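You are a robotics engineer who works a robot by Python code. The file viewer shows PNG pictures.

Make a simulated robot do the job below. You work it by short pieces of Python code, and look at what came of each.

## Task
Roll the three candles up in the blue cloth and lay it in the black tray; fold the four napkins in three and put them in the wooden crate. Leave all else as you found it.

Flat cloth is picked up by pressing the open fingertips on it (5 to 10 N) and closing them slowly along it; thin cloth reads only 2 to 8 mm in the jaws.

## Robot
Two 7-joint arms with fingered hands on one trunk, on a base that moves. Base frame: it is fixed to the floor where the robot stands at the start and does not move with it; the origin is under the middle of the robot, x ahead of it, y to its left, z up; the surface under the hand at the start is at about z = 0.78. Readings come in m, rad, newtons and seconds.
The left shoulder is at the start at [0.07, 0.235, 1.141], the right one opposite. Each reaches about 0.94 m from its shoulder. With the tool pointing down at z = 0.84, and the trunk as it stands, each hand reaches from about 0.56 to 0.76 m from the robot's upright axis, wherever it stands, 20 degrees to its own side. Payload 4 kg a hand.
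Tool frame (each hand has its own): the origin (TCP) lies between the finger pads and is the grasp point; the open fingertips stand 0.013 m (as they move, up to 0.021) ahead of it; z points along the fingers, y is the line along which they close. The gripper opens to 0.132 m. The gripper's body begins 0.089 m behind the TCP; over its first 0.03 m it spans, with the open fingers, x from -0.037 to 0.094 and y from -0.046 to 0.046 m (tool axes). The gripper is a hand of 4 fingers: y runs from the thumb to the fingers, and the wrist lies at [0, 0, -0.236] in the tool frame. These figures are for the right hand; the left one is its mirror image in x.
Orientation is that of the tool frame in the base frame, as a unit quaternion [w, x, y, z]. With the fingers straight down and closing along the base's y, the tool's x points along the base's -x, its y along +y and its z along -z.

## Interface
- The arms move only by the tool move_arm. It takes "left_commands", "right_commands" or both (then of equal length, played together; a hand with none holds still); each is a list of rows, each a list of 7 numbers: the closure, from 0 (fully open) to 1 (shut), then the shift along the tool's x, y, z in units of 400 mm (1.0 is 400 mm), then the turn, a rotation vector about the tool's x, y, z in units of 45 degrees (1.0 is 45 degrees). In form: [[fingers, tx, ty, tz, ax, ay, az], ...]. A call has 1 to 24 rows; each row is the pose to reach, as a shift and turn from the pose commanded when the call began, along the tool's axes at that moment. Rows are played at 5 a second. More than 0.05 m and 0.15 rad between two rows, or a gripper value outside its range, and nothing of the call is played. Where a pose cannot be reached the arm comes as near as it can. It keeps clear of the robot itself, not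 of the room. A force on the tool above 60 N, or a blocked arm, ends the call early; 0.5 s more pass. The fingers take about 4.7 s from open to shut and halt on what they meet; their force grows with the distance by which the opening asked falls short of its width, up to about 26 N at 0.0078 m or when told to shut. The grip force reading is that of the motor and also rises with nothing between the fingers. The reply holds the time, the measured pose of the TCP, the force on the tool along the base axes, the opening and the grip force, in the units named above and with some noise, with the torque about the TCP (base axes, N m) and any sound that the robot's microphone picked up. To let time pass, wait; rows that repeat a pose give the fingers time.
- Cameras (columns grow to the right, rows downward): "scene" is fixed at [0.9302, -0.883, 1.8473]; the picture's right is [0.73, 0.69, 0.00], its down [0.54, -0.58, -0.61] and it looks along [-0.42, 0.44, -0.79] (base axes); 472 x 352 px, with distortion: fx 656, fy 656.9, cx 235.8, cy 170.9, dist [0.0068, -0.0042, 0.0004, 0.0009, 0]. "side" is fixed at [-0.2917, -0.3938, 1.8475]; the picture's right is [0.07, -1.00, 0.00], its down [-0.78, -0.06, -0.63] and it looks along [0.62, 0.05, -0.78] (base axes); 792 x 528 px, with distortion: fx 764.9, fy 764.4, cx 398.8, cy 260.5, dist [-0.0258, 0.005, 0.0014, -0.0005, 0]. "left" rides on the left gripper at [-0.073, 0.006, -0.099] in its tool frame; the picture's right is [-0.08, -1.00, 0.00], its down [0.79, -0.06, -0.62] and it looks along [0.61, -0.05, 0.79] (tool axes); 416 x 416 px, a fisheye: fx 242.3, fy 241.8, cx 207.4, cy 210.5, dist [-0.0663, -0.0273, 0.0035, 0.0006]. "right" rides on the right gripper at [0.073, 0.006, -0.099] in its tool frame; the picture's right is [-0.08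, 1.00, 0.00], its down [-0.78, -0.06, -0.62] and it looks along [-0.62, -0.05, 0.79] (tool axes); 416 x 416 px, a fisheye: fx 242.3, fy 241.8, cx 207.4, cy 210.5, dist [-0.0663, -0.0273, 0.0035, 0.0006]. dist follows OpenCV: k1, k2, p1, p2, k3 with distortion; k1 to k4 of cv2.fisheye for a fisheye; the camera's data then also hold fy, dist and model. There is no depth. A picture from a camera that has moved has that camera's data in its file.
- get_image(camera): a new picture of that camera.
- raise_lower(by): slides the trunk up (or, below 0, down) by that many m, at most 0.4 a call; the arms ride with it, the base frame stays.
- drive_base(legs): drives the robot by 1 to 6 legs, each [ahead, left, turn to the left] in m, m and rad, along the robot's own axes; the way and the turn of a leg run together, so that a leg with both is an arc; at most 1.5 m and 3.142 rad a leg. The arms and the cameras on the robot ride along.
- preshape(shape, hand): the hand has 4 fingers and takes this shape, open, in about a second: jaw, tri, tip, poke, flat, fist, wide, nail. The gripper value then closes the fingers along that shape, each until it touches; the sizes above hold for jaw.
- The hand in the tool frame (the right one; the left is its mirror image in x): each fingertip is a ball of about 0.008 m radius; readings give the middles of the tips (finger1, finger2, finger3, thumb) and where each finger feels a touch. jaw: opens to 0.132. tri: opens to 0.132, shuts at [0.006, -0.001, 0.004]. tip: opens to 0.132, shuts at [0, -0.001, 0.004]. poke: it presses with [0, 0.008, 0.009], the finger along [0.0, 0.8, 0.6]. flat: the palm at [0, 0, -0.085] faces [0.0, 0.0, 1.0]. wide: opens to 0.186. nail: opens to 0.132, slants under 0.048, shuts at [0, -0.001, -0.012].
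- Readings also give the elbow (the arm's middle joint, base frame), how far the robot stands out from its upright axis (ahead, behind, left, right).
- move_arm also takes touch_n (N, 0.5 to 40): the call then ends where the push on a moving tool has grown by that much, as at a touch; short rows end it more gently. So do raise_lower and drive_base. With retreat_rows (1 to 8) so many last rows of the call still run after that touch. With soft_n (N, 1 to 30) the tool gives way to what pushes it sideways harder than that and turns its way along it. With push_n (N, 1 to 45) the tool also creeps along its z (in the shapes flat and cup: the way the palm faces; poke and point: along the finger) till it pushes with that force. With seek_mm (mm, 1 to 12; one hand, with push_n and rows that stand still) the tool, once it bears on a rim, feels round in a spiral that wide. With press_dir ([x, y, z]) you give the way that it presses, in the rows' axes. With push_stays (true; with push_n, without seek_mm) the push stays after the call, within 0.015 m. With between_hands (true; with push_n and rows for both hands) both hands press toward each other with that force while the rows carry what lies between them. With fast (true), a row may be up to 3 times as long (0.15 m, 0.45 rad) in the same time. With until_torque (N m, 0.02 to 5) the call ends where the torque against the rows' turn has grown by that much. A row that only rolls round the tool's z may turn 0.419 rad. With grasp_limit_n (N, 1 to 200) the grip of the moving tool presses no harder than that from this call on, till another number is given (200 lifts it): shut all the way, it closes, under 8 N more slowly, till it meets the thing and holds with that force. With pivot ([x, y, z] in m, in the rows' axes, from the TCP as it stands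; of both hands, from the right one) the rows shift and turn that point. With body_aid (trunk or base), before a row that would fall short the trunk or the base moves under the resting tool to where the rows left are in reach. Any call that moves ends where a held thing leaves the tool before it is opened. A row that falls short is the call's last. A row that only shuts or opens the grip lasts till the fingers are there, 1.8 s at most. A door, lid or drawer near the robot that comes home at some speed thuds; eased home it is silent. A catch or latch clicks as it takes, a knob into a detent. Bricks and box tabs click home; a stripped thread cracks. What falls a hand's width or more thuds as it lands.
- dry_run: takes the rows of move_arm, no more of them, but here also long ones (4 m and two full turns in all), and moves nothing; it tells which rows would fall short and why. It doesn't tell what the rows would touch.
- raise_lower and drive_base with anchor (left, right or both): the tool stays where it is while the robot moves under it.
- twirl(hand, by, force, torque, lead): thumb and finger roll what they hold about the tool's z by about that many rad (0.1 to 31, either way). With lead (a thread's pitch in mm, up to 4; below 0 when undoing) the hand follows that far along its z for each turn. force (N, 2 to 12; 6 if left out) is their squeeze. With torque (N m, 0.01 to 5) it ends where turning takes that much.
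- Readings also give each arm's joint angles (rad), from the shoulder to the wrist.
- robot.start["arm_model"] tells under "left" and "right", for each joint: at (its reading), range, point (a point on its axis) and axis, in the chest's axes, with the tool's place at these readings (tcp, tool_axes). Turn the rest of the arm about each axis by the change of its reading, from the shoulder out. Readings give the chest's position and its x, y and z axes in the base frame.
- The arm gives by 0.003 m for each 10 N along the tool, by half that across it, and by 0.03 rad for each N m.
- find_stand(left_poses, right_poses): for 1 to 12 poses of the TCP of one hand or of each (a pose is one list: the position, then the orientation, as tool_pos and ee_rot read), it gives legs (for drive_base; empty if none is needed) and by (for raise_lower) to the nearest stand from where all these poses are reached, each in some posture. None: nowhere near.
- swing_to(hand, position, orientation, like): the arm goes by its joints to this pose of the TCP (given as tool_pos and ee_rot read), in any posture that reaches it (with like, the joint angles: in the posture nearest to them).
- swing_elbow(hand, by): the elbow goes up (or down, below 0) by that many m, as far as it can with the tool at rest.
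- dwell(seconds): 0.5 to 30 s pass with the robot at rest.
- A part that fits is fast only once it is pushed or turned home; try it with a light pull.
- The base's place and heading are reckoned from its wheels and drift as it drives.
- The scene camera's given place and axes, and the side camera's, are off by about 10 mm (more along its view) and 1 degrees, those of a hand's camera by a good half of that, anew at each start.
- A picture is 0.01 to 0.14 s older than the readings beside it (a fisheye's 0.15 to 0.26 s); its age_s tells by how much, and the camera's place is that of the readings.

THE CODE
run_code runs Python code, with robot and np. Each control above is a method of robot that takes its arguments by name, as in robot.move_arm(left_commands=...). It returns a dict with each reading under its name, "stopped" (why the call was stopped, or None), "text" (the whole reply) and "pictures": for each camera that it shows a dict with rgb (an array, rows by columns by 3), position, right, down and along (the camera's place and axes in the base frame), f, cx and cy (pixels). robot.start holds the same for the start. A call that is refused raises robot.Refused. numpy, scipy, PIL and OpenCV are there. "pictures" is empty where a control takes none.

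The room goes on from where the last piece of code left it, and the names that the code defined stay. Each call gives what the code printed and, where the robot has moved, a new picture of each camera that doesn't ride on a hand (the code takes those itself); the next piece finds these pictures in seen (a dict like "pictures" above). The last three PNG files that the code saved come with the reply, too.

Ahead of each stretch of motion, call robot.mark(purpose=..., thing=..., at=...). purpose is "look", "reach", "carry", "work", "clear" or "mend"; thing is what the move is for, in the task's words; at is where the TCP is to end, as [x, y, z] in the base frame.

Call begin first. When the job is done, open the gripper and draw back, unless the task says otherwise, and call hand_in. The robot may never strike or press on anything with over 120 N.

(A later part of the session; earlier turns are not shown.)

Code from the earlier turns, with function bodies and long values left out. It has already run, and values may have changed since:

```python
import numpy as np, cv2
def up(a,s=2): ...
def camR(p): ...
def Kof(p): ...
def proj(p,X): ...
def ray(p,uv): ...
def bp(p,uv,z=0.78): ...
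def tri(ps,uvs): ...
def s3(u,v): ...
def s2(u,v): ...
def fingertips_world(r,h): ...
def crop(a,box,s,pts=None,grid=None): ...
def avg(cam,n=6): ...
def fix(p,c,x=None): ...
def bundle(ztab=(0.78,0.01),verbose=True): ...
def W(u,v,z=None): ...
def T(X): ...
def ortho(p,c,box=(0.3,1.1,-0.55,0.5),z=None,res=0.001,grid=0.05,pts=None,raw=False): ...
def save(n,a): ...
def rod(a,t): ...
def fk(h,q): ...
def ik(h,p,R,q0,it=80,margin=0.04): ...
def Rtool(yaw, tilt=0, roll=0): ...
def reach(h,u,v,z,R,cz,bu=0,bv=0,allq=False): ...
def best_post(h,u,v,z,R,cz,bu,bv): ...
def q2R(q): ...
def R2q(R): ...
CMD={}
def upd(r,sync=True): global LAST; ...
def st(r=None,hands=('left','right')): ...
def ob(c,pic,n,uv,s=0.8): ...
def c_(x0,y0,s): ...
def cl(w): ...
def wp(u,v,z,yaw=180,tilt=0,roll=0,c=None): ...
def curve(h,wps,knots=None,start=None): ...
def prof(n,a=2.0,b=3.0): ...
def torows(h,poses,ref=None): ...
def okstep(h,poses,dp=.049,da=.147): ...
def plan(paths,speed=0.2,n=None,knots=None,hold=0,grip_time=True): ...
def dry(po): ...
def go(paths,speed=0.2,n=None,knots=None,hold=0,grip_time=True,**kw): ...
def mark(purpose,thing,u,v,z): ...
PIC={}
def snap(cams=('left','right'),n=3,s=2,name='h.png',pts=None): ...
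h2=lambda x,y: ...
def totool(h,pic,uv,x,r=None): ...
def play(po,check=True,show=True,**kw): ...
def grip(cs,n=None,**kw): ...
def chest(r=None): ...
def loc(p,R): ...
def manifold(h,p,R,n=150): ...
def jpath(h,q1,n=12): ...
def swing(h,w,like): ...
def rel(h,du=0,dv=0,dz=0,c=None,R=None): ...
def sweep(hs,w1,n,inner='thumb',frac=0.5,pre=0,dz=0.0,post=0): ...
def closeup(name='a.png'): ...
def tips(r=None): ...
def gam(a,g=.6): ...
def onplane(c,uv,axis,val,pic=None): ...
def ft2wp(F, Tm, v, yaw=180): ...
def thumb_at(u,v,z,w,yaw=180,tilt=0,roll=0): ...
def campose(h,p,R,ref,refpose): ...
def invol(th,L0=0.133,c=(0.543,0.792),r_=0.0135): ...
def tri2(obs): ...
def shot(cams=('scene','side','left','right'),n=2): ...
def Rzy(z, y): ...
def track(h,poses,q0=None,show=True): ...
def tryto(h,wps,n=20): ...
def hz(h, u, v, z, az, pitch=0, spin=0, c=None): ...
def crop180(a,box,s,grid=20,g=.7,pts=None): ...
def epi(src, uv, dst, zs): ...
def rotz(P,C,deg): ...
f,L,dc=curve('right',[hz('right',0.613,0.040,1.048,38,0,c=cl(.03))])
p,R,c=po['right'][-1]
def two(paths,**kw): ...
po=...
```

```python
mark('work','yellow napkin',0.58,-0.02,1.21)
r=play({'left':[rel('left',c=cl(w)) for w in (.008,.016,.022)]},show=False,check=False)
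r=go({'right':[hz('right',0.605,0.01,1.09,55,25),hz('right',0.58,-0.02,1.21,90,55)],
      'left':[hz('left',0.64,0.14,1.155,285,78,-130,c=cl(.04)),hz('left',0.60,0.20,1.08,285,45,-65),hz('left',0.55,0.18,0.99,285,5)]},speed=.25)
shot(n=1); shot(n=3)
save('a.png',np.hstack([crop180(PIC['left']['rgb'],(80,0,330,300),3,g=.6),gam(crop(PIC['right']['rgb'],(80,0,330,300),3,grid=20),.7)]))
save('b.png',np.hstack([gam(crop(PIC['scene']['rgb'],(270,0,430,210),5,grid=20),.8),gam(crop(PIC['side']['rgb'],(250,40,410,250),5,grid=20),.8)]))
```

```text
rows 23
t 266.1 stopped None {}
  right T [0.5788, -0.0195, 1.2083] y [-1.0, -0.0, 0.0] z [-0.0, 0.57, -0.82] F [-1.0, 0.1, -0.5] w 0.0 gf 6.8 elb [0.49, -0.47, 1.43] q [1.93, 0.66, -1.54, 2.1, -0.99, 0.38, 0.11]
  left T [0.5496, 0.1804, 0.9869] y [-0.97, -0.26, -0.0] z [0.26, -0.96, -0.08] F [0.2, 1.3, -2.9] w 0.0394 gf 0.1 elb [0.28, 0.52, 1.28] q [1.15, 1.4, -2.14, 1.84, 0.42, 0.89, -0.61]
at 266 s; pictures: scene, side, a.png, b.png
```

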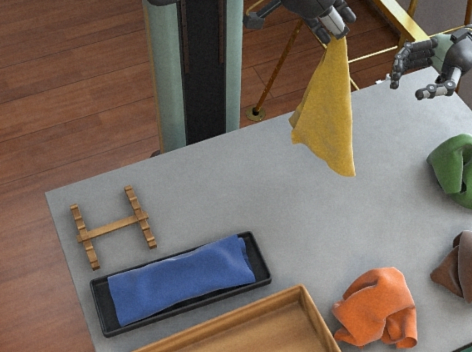

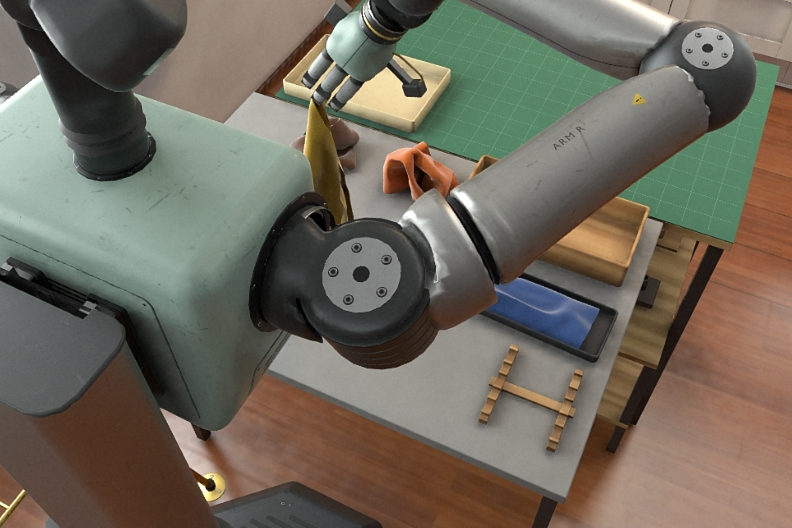

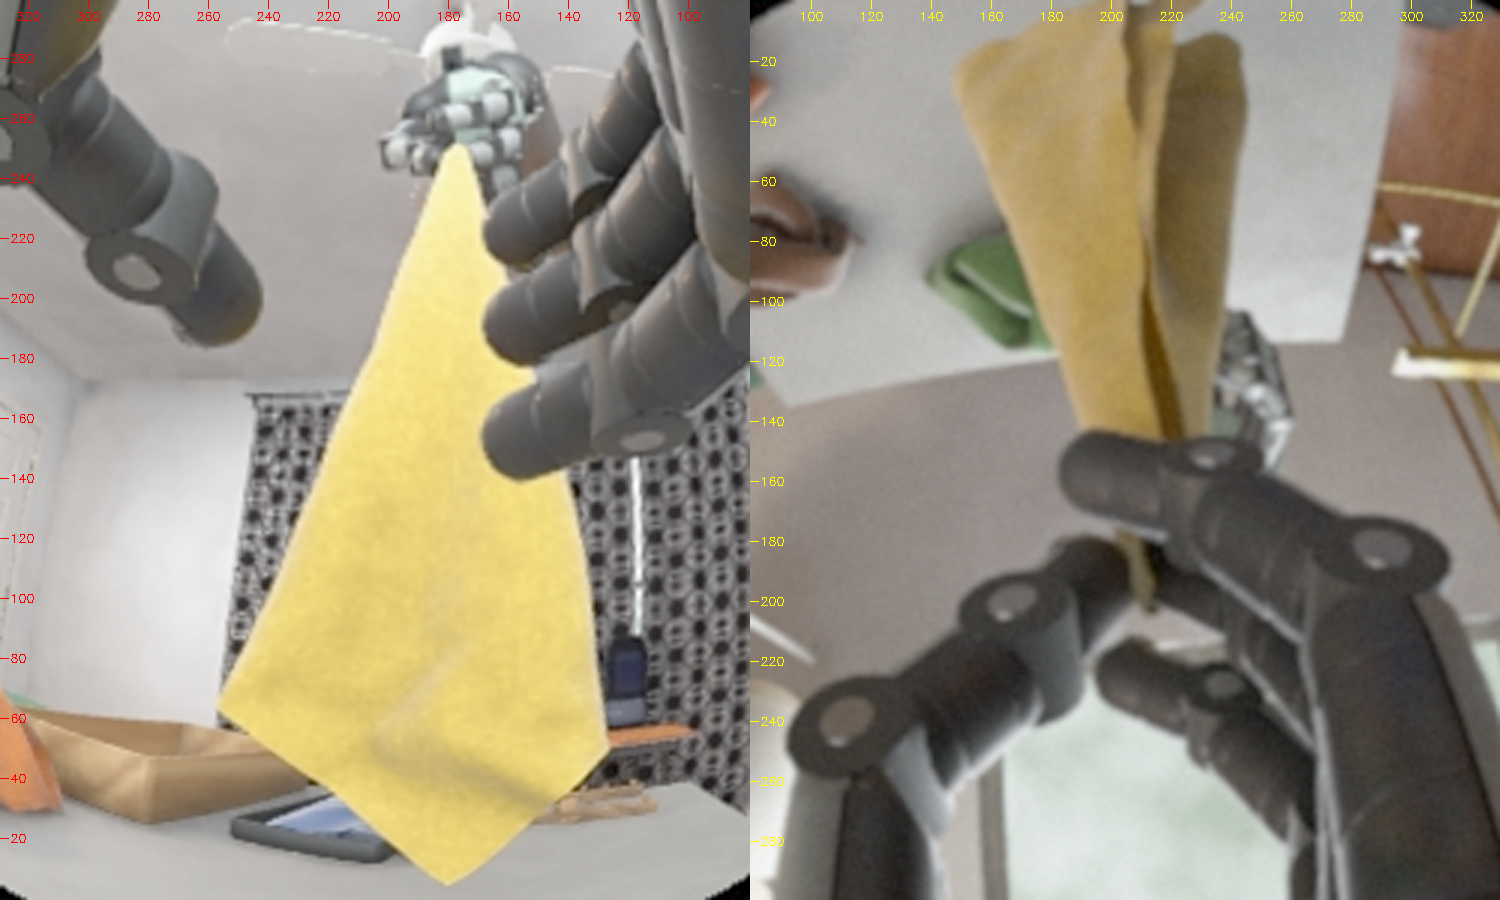

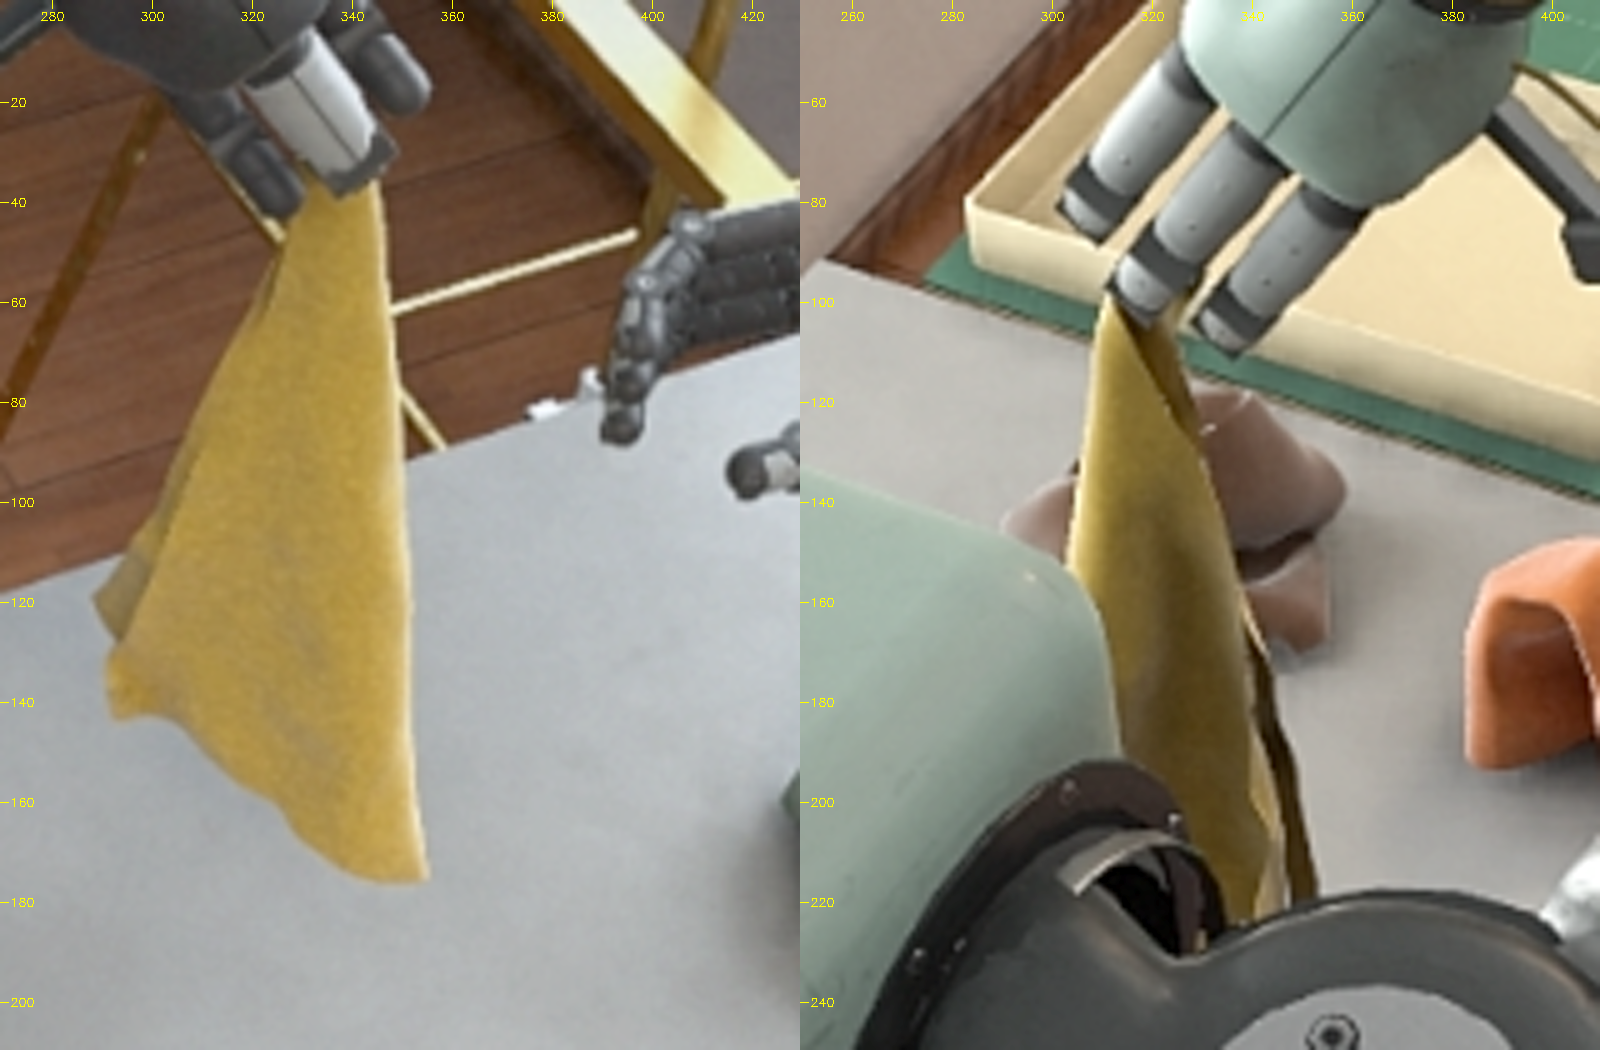

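```python
S=PIC['scene']; Lp=PIC['left']; Rp=PIC['right']; Sd=PIC['side']
def epi2(src,uv,dst,axis,vals):
    for z in vals:
        X=onplane(src,np.array([uv],float),axis,z)[0]
        print('  ',X.round(3).tolist(),'d %.3f'%np.linalg.norm(X-T(CMD[HOLD][0])),{d:proj(fix(PIC[d],d),np.array([W(*X)]))[0].round(0).tolist() for d in dst})
HOLD='right'
for uv in [(288.5,120),(292.5,143),(291,131),(355,175)]:
    print(uv); epi2('scene',uv,['right','left','side'],'u',[.52,.54,.56,.58,.60,.62])
print('bottom',tri2([(S,'scene',(355,175)),(Lp,'left',(180,4))]))
save('a.png',gam(crop(Rp['rgb'],(130,0,270,110),9,grid=20),.7))
```

```text
(288.5, 120)
   [0.52, -0.052, 0.958] d 0.261 {'right': [241.0, -5.0], 'left': [144.0, 96.0], 'side': [338.0, 244.0]}
   [0.54, -0.064, 0.984] d 0.233 {'right': [227.0, -8.0], 'left': [157.0, 112.0], 'side': [350.0, 227.0]}
   [0.56, -0.076, 1.011] d 0.208 {'right': [209.0, -10.0], 'left': [169.0, 126.0], 'side': [363.0, 209.0]}
   [0.58, -0.088, 1.037] d 0.186 {'right': [187.0, -12.0], 'left': [180.0, 139.0], 'side': [375.0, 191.0]}
   [0.6, -0.1, 1.063] d 0.169 {'right': [158.0, -12.0], 'left': [189.0, 151.0], 'side': [388.0, 173.0]}
   [0.62, -0.113, 1.089] d 0.157 {'right': [123.0, -9.0], 'left': [198.0, 162.0], 'side': [402.0, 154.0]}
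(292.5, 143)
   [0.52, -0.037, 0.886] d 0.330 {'right': [232.0, -8.0], 'left': [147.0, 48.0], 'side': [332.0, 270.0]}
   [0.54, -0.05, 0.914] d 0.300 {'right': [221.0, -10.0], 'left': [160.0, 67.0], 'side': [344.0, 253.0]}
   [0.56, -0.062, 0.943] d 0.271 {'right': [206.0, -12.0], 'left': [172.0, 85.0], 'side': [356.0, 236.0]}
   [0.58, -0.075, 0.971] d 0.245 {'right': [189.0, -14.0], 'left': [183.0, 102.0], 'side': [369.0, 218.0]}
   [0.6, -0.087, 0.999] d 0.222 {'right': [168.0, -15.0], 'left': [193.0, 118.0], 'side': [381.0, 200.0]}
   [0.62, -0.1, 1.028] d 0.203 {'right': [142.0, -13.0], 'left': [202.0, 132.0], 'side': [394.0, 181.0]}
(291, 131)
   [0.52, -0.044, 0.924] d 0.293 {'right': [236.0, -6.0], 'left': [145.0, 74.0], 'side': [334.0, 257.0]}
   [0.54, -0.056, 0.951] d 0.264 {'right': [223.0, -9.0], 'left': [158.0, 91.0], 'side': [347.0, 240.0]}
   [0.56, -0.069, 0.978] d 0.238 {'right': [208.0, -11.0], 'left': [170.0, 107.0], 'side': [359.0, 222.0]}
   [0.58, -0.081, 1.006] d 0.213 {'right': [188.0, -13.0], 'left': [181.0, 122.0], 'side': [371.0, 204.0]}
   [0.6, -0.093, 1.033] d 0.193 {'right': [164.0, -13.0], 'left': [191.0, 136.0], 'side': [384.0, 186.0]}
   [0.62, -0.106, 1.06] d 0.177 {'right': [133.0, -11.0], 'left': [200.0, 149.0], 'side': [398.0, 167.0]}
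(355, 175)
   [0.52, 0.133, 0.696] d 0.539 {'right': [223.0, 25.0], 'left': [242507.0, -72.0], 'side': [260.0, 301.0]}
   [0.54, 0.116, 0.73] d 0.500 {'right': [215.0, 25.0], 'left': [242507.0, -63.0], 'side': [271.0, 286.0]}
   [0.56, 0.098, 0.764] d 0.462 {'right': [207.0, 25.0], 'left': [214.0, -47.0], 'side': [283.0, 270.0]}
   [0.58, 0.081, 0.798] d 0.424 {'right': [197.0, 25.0], 'left': [227.0, -25.0], 'side': [295.0, 254.0]}
   [0.6, 0.063, 0.832] d 0.387 {'right': [186.0, 26.0], 'left': [238.0, 3.0], 'side': [307.0, 238.0]}
   [0.62, 0.045, 0.866] d 0.353 {'right': [173.0, 28.0], 'left': [247.0, 32.0], 'side': [320.0, 221.0]}
bottom (array([0.5689, 0.0625, 0.8309]), [0.0272, 0.0272])
at 266 s; pictures: a.png
```

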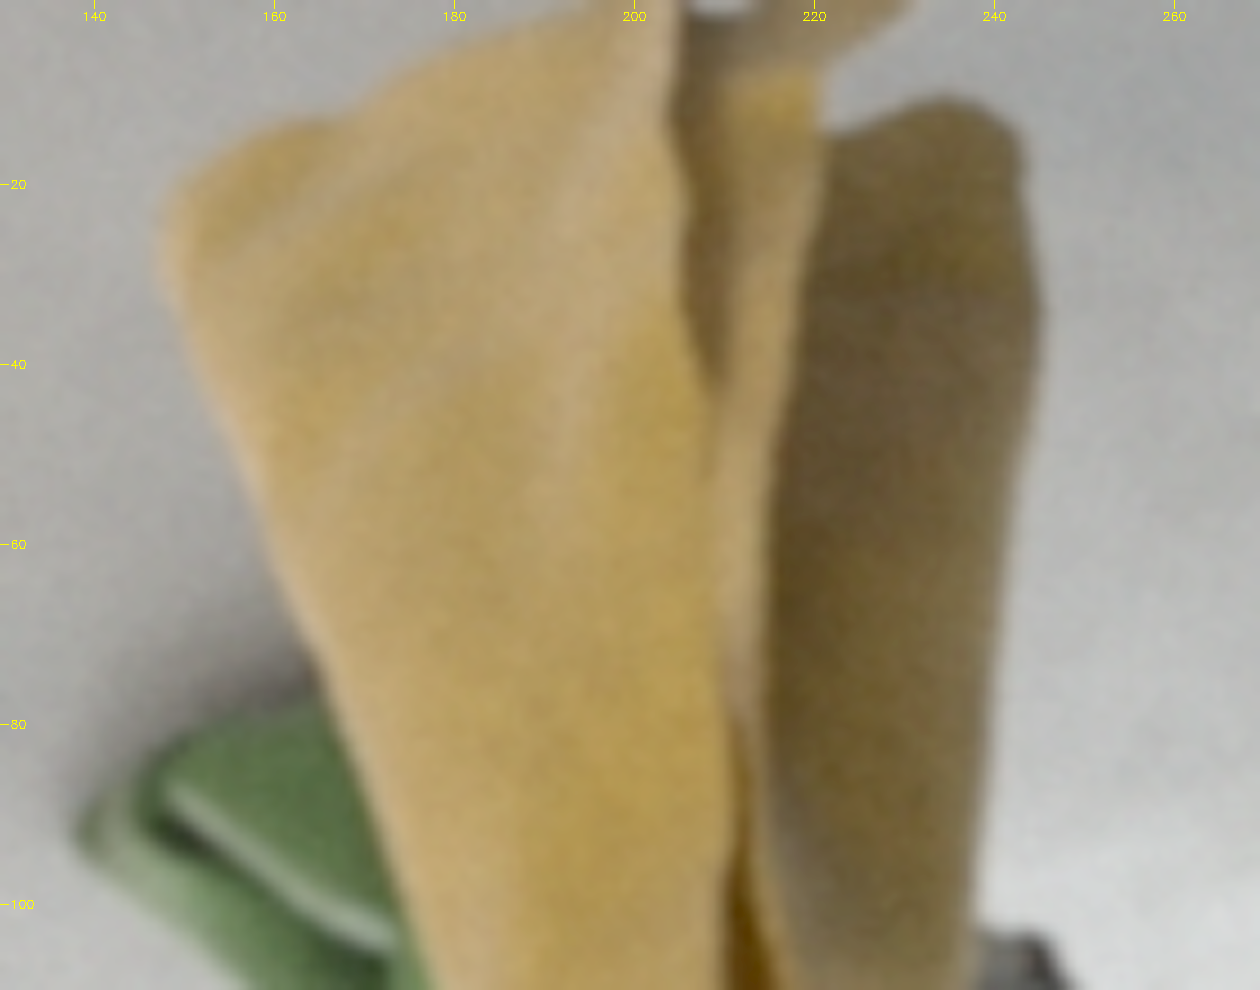

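```python
mark('reach','yellow napkin',0.59,0.025,0.98)
P_={'right':[wp(0.62,-0.03,1.21,80,-10)],'left':[hz('left',0.545,0.095,0.985,305,0,c=cl(.035))]}
po=two(P_,speed=.2)
r=play(po)
shot(n=1); shot(n=3)
save('a.png',np.hstack([crop180(PIC['left']['rgb'],(80,0,330,300),3,g=.8),gam(crop(PIC['right']['rgb'],(80,0,330,300),3,grid=20),.7)]))
save('b.png',np.hstack([gam(crop(PIC['scene']['rgb'],(280,0,440,210),5,grid=20),.8),gam(crop(PIC['side']['rgb'],(250,40,410,250),5,grid=20),.8)]))
```

```text
rows 17 True
right err 0.0001 margin 0.04 q [ 2.05  0.3  -1.58  1.75 -1.43  0.46  1.69] elb [ 0.52 -0.35  1.48]
left err 0.0003 margin 0.4 q [ 0.89  1.23 -2.17  2.07  0.83  0.38 -0.74] elb [0.31 0.51 1.22]
rows 17
t 270.0 stopped None {}
  right T [0.619, -0.0294, 1.2082] y [0.17, 0.97, 0.17] z [0.03, 0.17, -0.99] F [-0.4, -0.1, -0.1] w 0.0 gf 6.9 elb [0.49, -0.35, 1.52] q [2.19, 0.29, -1.77, 1.79, -1.23, 0.55, 1.77]
  left T [0.5445, 0.0953, 0.9824] y [-0.82, -0.57, -0.0] z [0.57, -0.82, 0.0] F [-0.5, 1.1, -3.1] w 0.035 gf 0.1 elb [0.31, 0.5, 1.22] q [0.86, 1.23, -2.14, 2.06, 0.83, 0.39, -0.75]
at 273 s; pictures: scene, side, a.png, b.png
```

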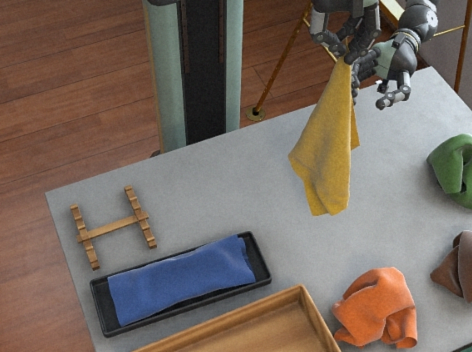

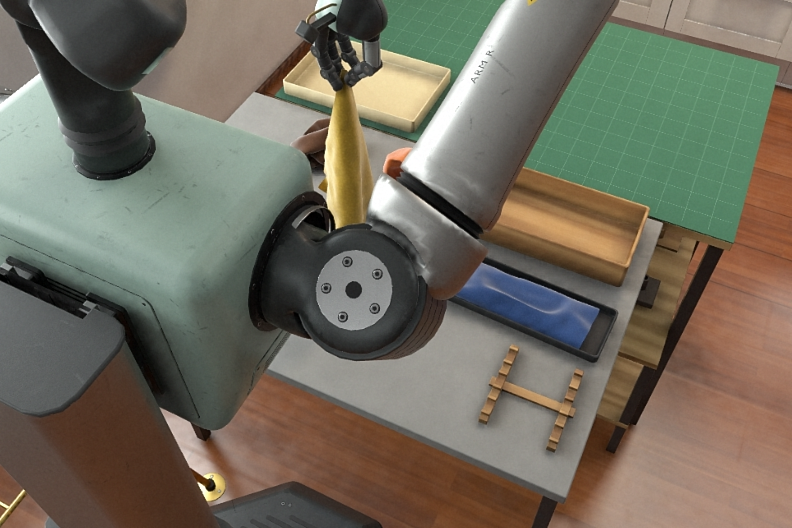

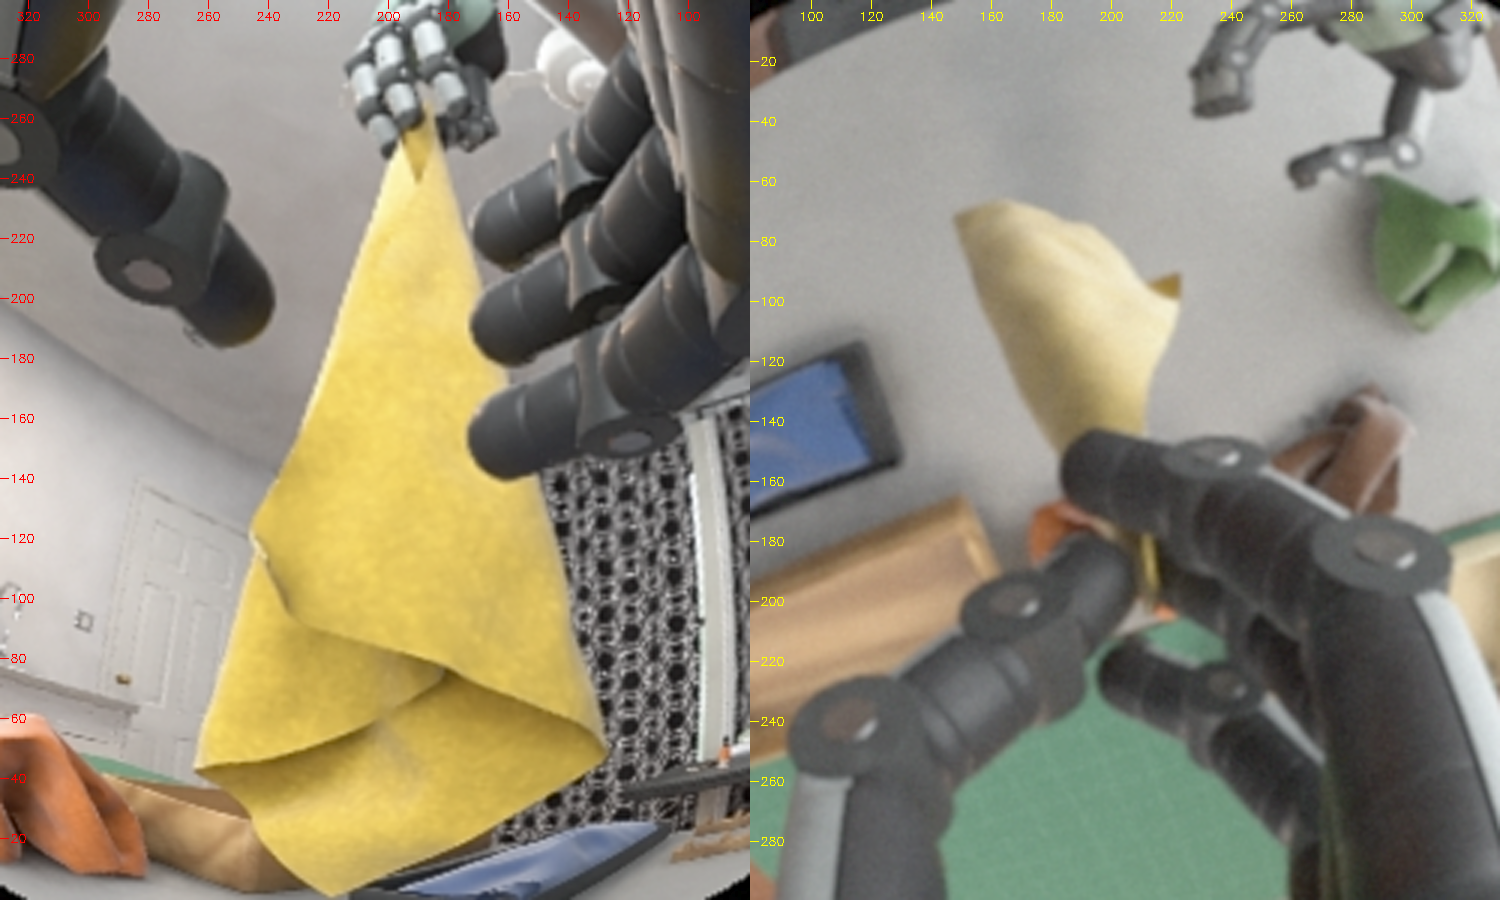

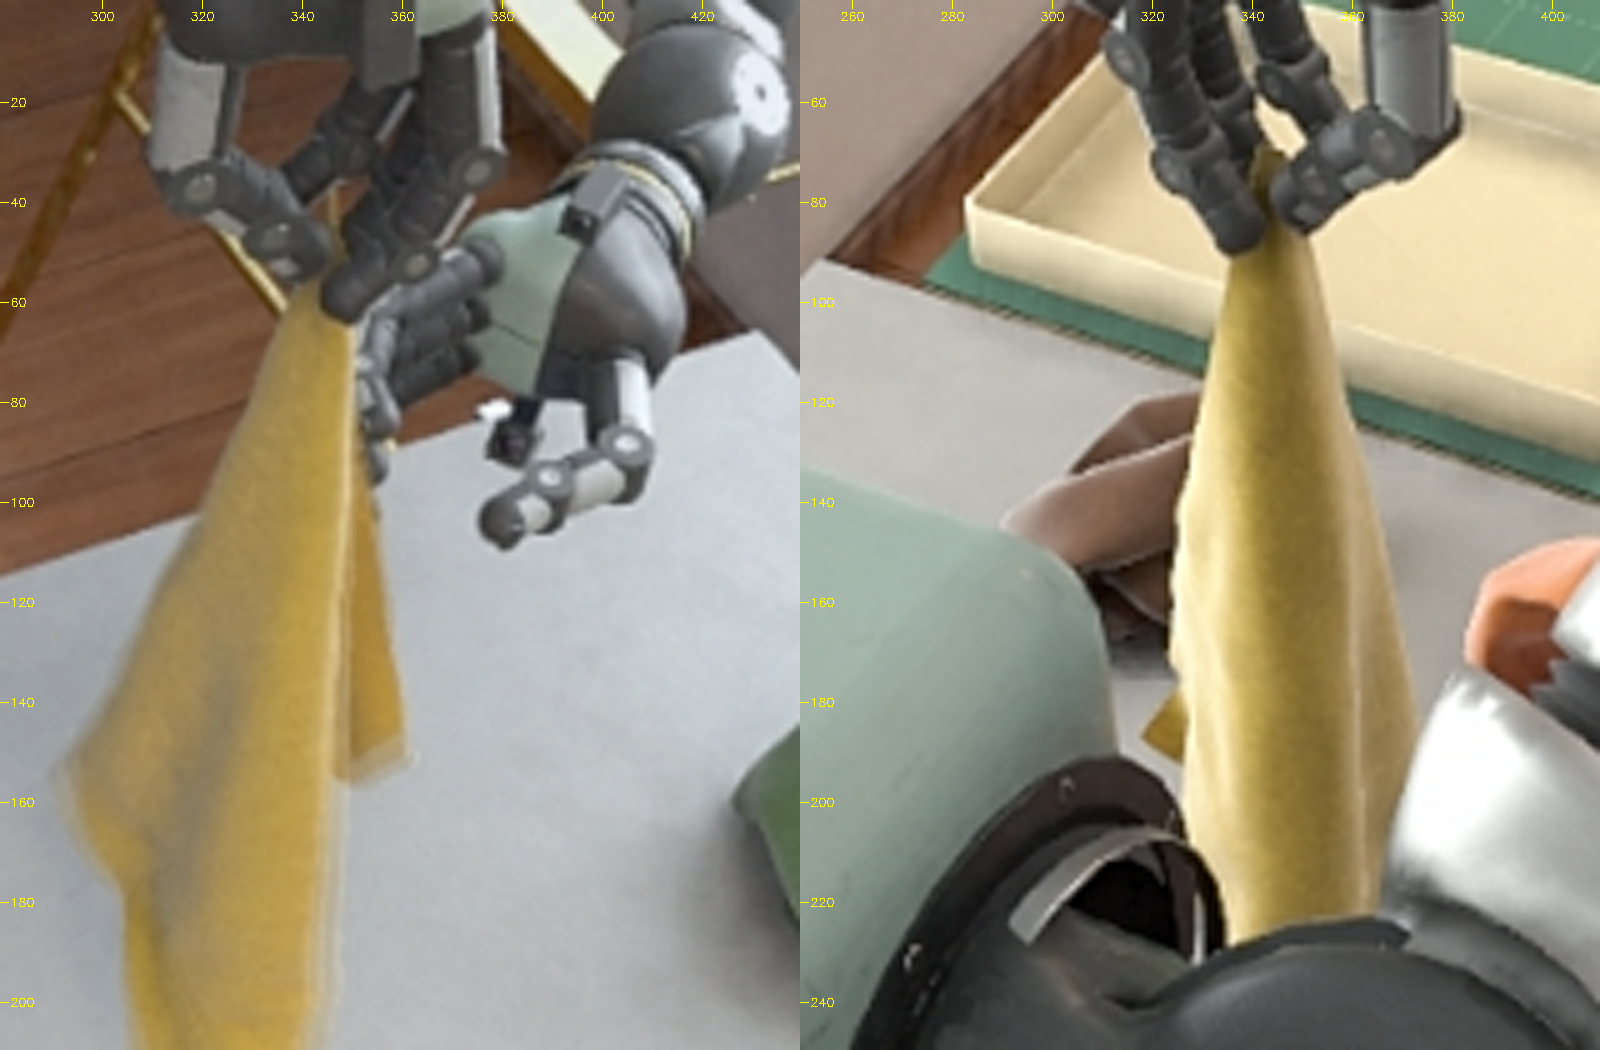

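```python
shot(n=1); shot(n=3)
save('a.png',np.hstack([crop180(PIC['left']['rgb'],(150,30,290,180),6,g=1.3),gam(crop(PIC['right']['rgb'],(130,40,260,190),6,grid=20),1.1)]))
save('b.png',np.hstack([gam(crop(PIC['scene']['rgb'],(280,80,400,230),6,grid=20),.8),gam(crop(PIC['side']['rgb'],(280,100,400,250),6,grid=20),1)]))
```

```text
at 273 s; pictures: a.png, b.png
```

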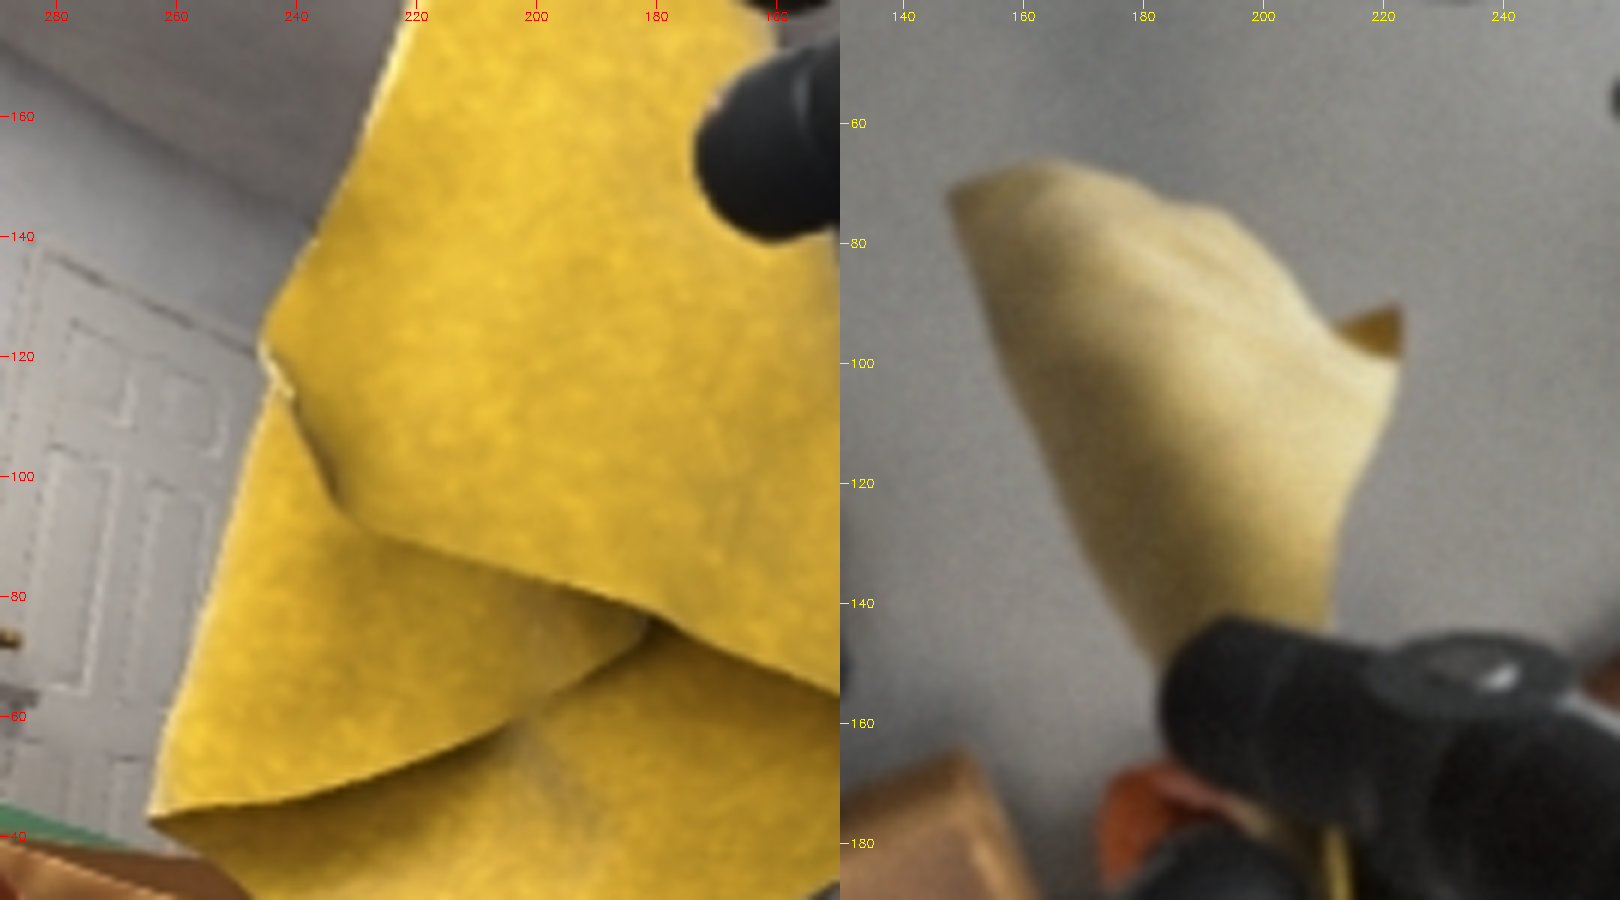

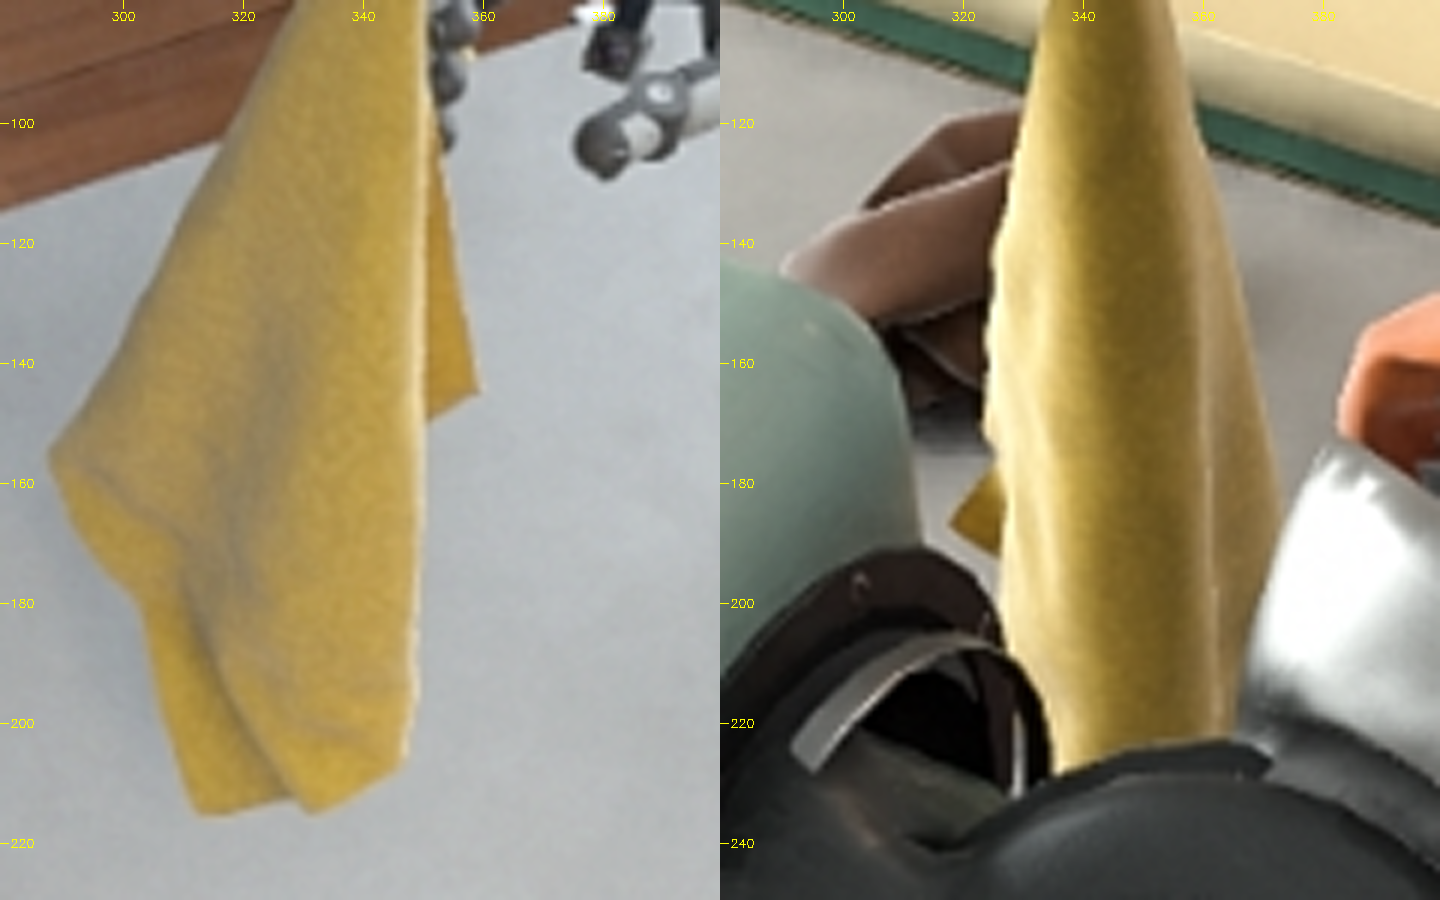

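```python
S=PIC['scene']; Lp=PIC['left']; Rp=PIC['right']; Sd=PIC['side']
print('D',tri2([(S,'scene',(359.5,145)),(Sd,'side',(317.5,186.5)),(Rp,'right',(223,90))]))
X=tri2([(S,'scene',(359.5,145)),(Sd,'side',(317.5,186.5)),(Rp,'right',(223,90))])[0]
print(proj(fix(Lp,'left'),np.array([W(*X)])))
for uv in [(233,96),(220,87),(237,139),(245,121),(226,168)]:
    print('left',uv)
    o=T(fix(Lp,'left')['position']); d=T(ray(fix(Lp,'left'),np.array([uv],float)))[0]; d/=np.linalg.norm(d)
    for s in (.17,.185,.2,.215,.23):
        Y=o+d*s; print('   ',Y.round(3).tolist(),{c:proj(fix(PIC[c],c),np.array([W(*Y)]))[0].round(0).tolist() for c in ('scene','side','right')})
```

```text
D (array([0.6175, 0.0426, 0.9537]), [0.0025, 0.0012, 0.0032])
[[245.9743656  111.19053824]]
left (233, 96)
    [0.592, 0.054, 0.938] {'scene': [358.0, 138.0], 'side': [304.0, 201.0], 'right': [221.0, 73.0]}
    [0.602, 0.043, 0.94] {'scene': [355.0, 143.0], 'side': [313.0, 198.0], 'right': [217.0, 81.0]}
    [0.612, 0.031, 0.943] {'scene': [353.0, 148.0], 'side': [321.0, 196.0], 'right': [212.0, 88.0]}
    [0.621, 0.02, 0.946] {'scene': [350.0, 153.0], 'side': [330.0, 193.0], 'right': [207.0, 95.0]}
    [0.631, 0.009, 0.948] {'scene': [348.0, 158.0], 'side': [339.0, 190.0], 'right': [202.0, 103.0]}
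left (220, 87)
    [0.585, 0.047, 0.932] {'scene': [352.0, 139.0], 'side': [306.0, 208.0], 'right': [215.0, 70.0]}
    [0.594, 0.035, 0.934] {'scene': [349.0, 144.0], 'side': [315.0, 205.0], 'right': [210.0, 77.0]}
    [0.604, 0.023, 0.937] {'scene': [346.0, 148.0], 'side': [323.0, 203.0], 'right': [205.0, 84.0]}
    [0.613, 0.012, 0.939] {'scene': [343.0, 153.0], 'side': [332.0, 201.0], 'right': [199.0, 92.0]}
    [0.622, 0.0, 0.941] {'scene': [340.0, 158.0], 'side': [341.0, 199.0], 'right': [194.0, 99.0]}
left (237, 139)
    [0.591, 0.064, 0.967] {'scene': [365.0, 126.0], 'side': [297.0, 187.0], 'right': [233.0, 73.0]}
    [0.601, 0.054, 0.972] {'scene': [364.0, 129.0], 'side': [305.0, 183.0], 'right': [229.0, 80.0]}
    [0.611, 0.044, 0.978] {'scene': [362.0, 133.0], 'side': [313.0, 179.0], 'right': [224.0, 88.0]}
    [0.621, 0.034, 0.983] {'scene': [360.0, 137.0], 'side': [321.0, 175.0], 'right': [220.0, 97.0]}
    [0.63, 0.023, 0.988] {'scene': [358.0, 141.0], 'side': [329.0, 170.0], 'right': [216.0, 105.0]}
left (245, 121)
    [0.597, 0.063, 0.954] {'scene': [365.0, 133.0], 'side': [299.0, 190.0], 'right': [231.0, 76.0]}
    [0.607, 0.053, 0.958] {'scene': [364.0, 137.0], 'side': [308.0, 187.0], 'right': [227.0, 83.0]}
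    [0.617, 0.043, 0.962] {'scene': [362.0, 141.0], 'side': [316.0, 183.0], 'right': [223.0, 91.0]}
    [0.628, 0.033, 0.966] {'scene': [360.0, 146.0], 'side': [324.0, 179.0], 'right': [218.0, 99.0]}
    [0.638, 0.023, 0.971] {'scene': [358.0, 150.0], 'side': [333.0, 175.0], 'right': [214.0, 108.0]}
left (226, 168)
    [0.582, 0.067, 0.987] {'scene': [366.0, 114.0], 'side': [291.0, 181.0], 'right': [237.0, 67.0]}
    [0.591, 0.057, 0.994] {'scene': [364.0, 117.0], 'side': [298.0, 177.0], 'right': [233.0, 75.0]}
    [0.6, 0.047, 1.001] {'scene': [363.0, 119.0], 'side': [306.0, 172.0], 'right': [229.0, 83.0]}
    [0.608, 0.038, 1.008] {'scene': [361.0, 122.0], 'side': [314.0, 167.0], 'right': [225.0, 91.0]}
    [0.617, 0.028, 1.015] {'scene': [359.0, 124.0], 'side': [322.0, 163.0], 'right': [221.0, 100.0]}
at 273 s; pictures: none, as the robot has not moved
```

```python
az=250; d=np.array([np.cos(np.radians(az)),np.sin(np.radians(az)),0]); pin=np.array([0.617,0.026,0.963])
pre=pin-0.045*d
mark('reach','yellow napkin',*pin)
po=two({'left':[hz('left',0.60,0.095,0.972,275,0),hz('left',*pre,az,0,c=cl(.032))]},speed=.15)
r=play(po)
shot(n=1); shot(n=2)
pts=lambda c:proj(fix(PIC[c],c),np.array([W(*pin),W(0.6175,0.0426,0.954)]))
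save('a.png',np.hstack([crop180(PIC['left']['rgb'],(130,80,290,240),6,g=1.0,pts=pts('left')),gam(crop(PIC['right']['rgb'],(150,30,310,190),6,pts('right'),grid=20),1.0)]))
save('b.png',np.hstack([gam(crop(PIC['scene']['rgb'],(310,90,430,200),6,pts('scene'),grid=20),.8),gam(crop(PIC['side']['rgb'],(260,120,380,230),6,pts('side'),grid=20),1)]))
```

```text
rows 13 True
left err 0.0001 margin 0.43 q [ 1.1   0.71 -1.96  1.11  0.44  1.45 -0.34] elb [0.46 0.39 1.19]
rows 13
t 276.5 stopped None {}
  left T [0.6323, 0.0684, 0.9607] y [-0.94, 0.34, -0.0] z [-0.34, -0.94, 0.01] F [0.3, 0.9, -2.4] w 0.0329 gf 0.1 elb [0.46, 0.39, 1.19] q [1.09, 0.72, -1.96, 1.12, 0.42, 1.45, -0.37]
at 276 s; pictures: scene, side, a.png, b.png
```

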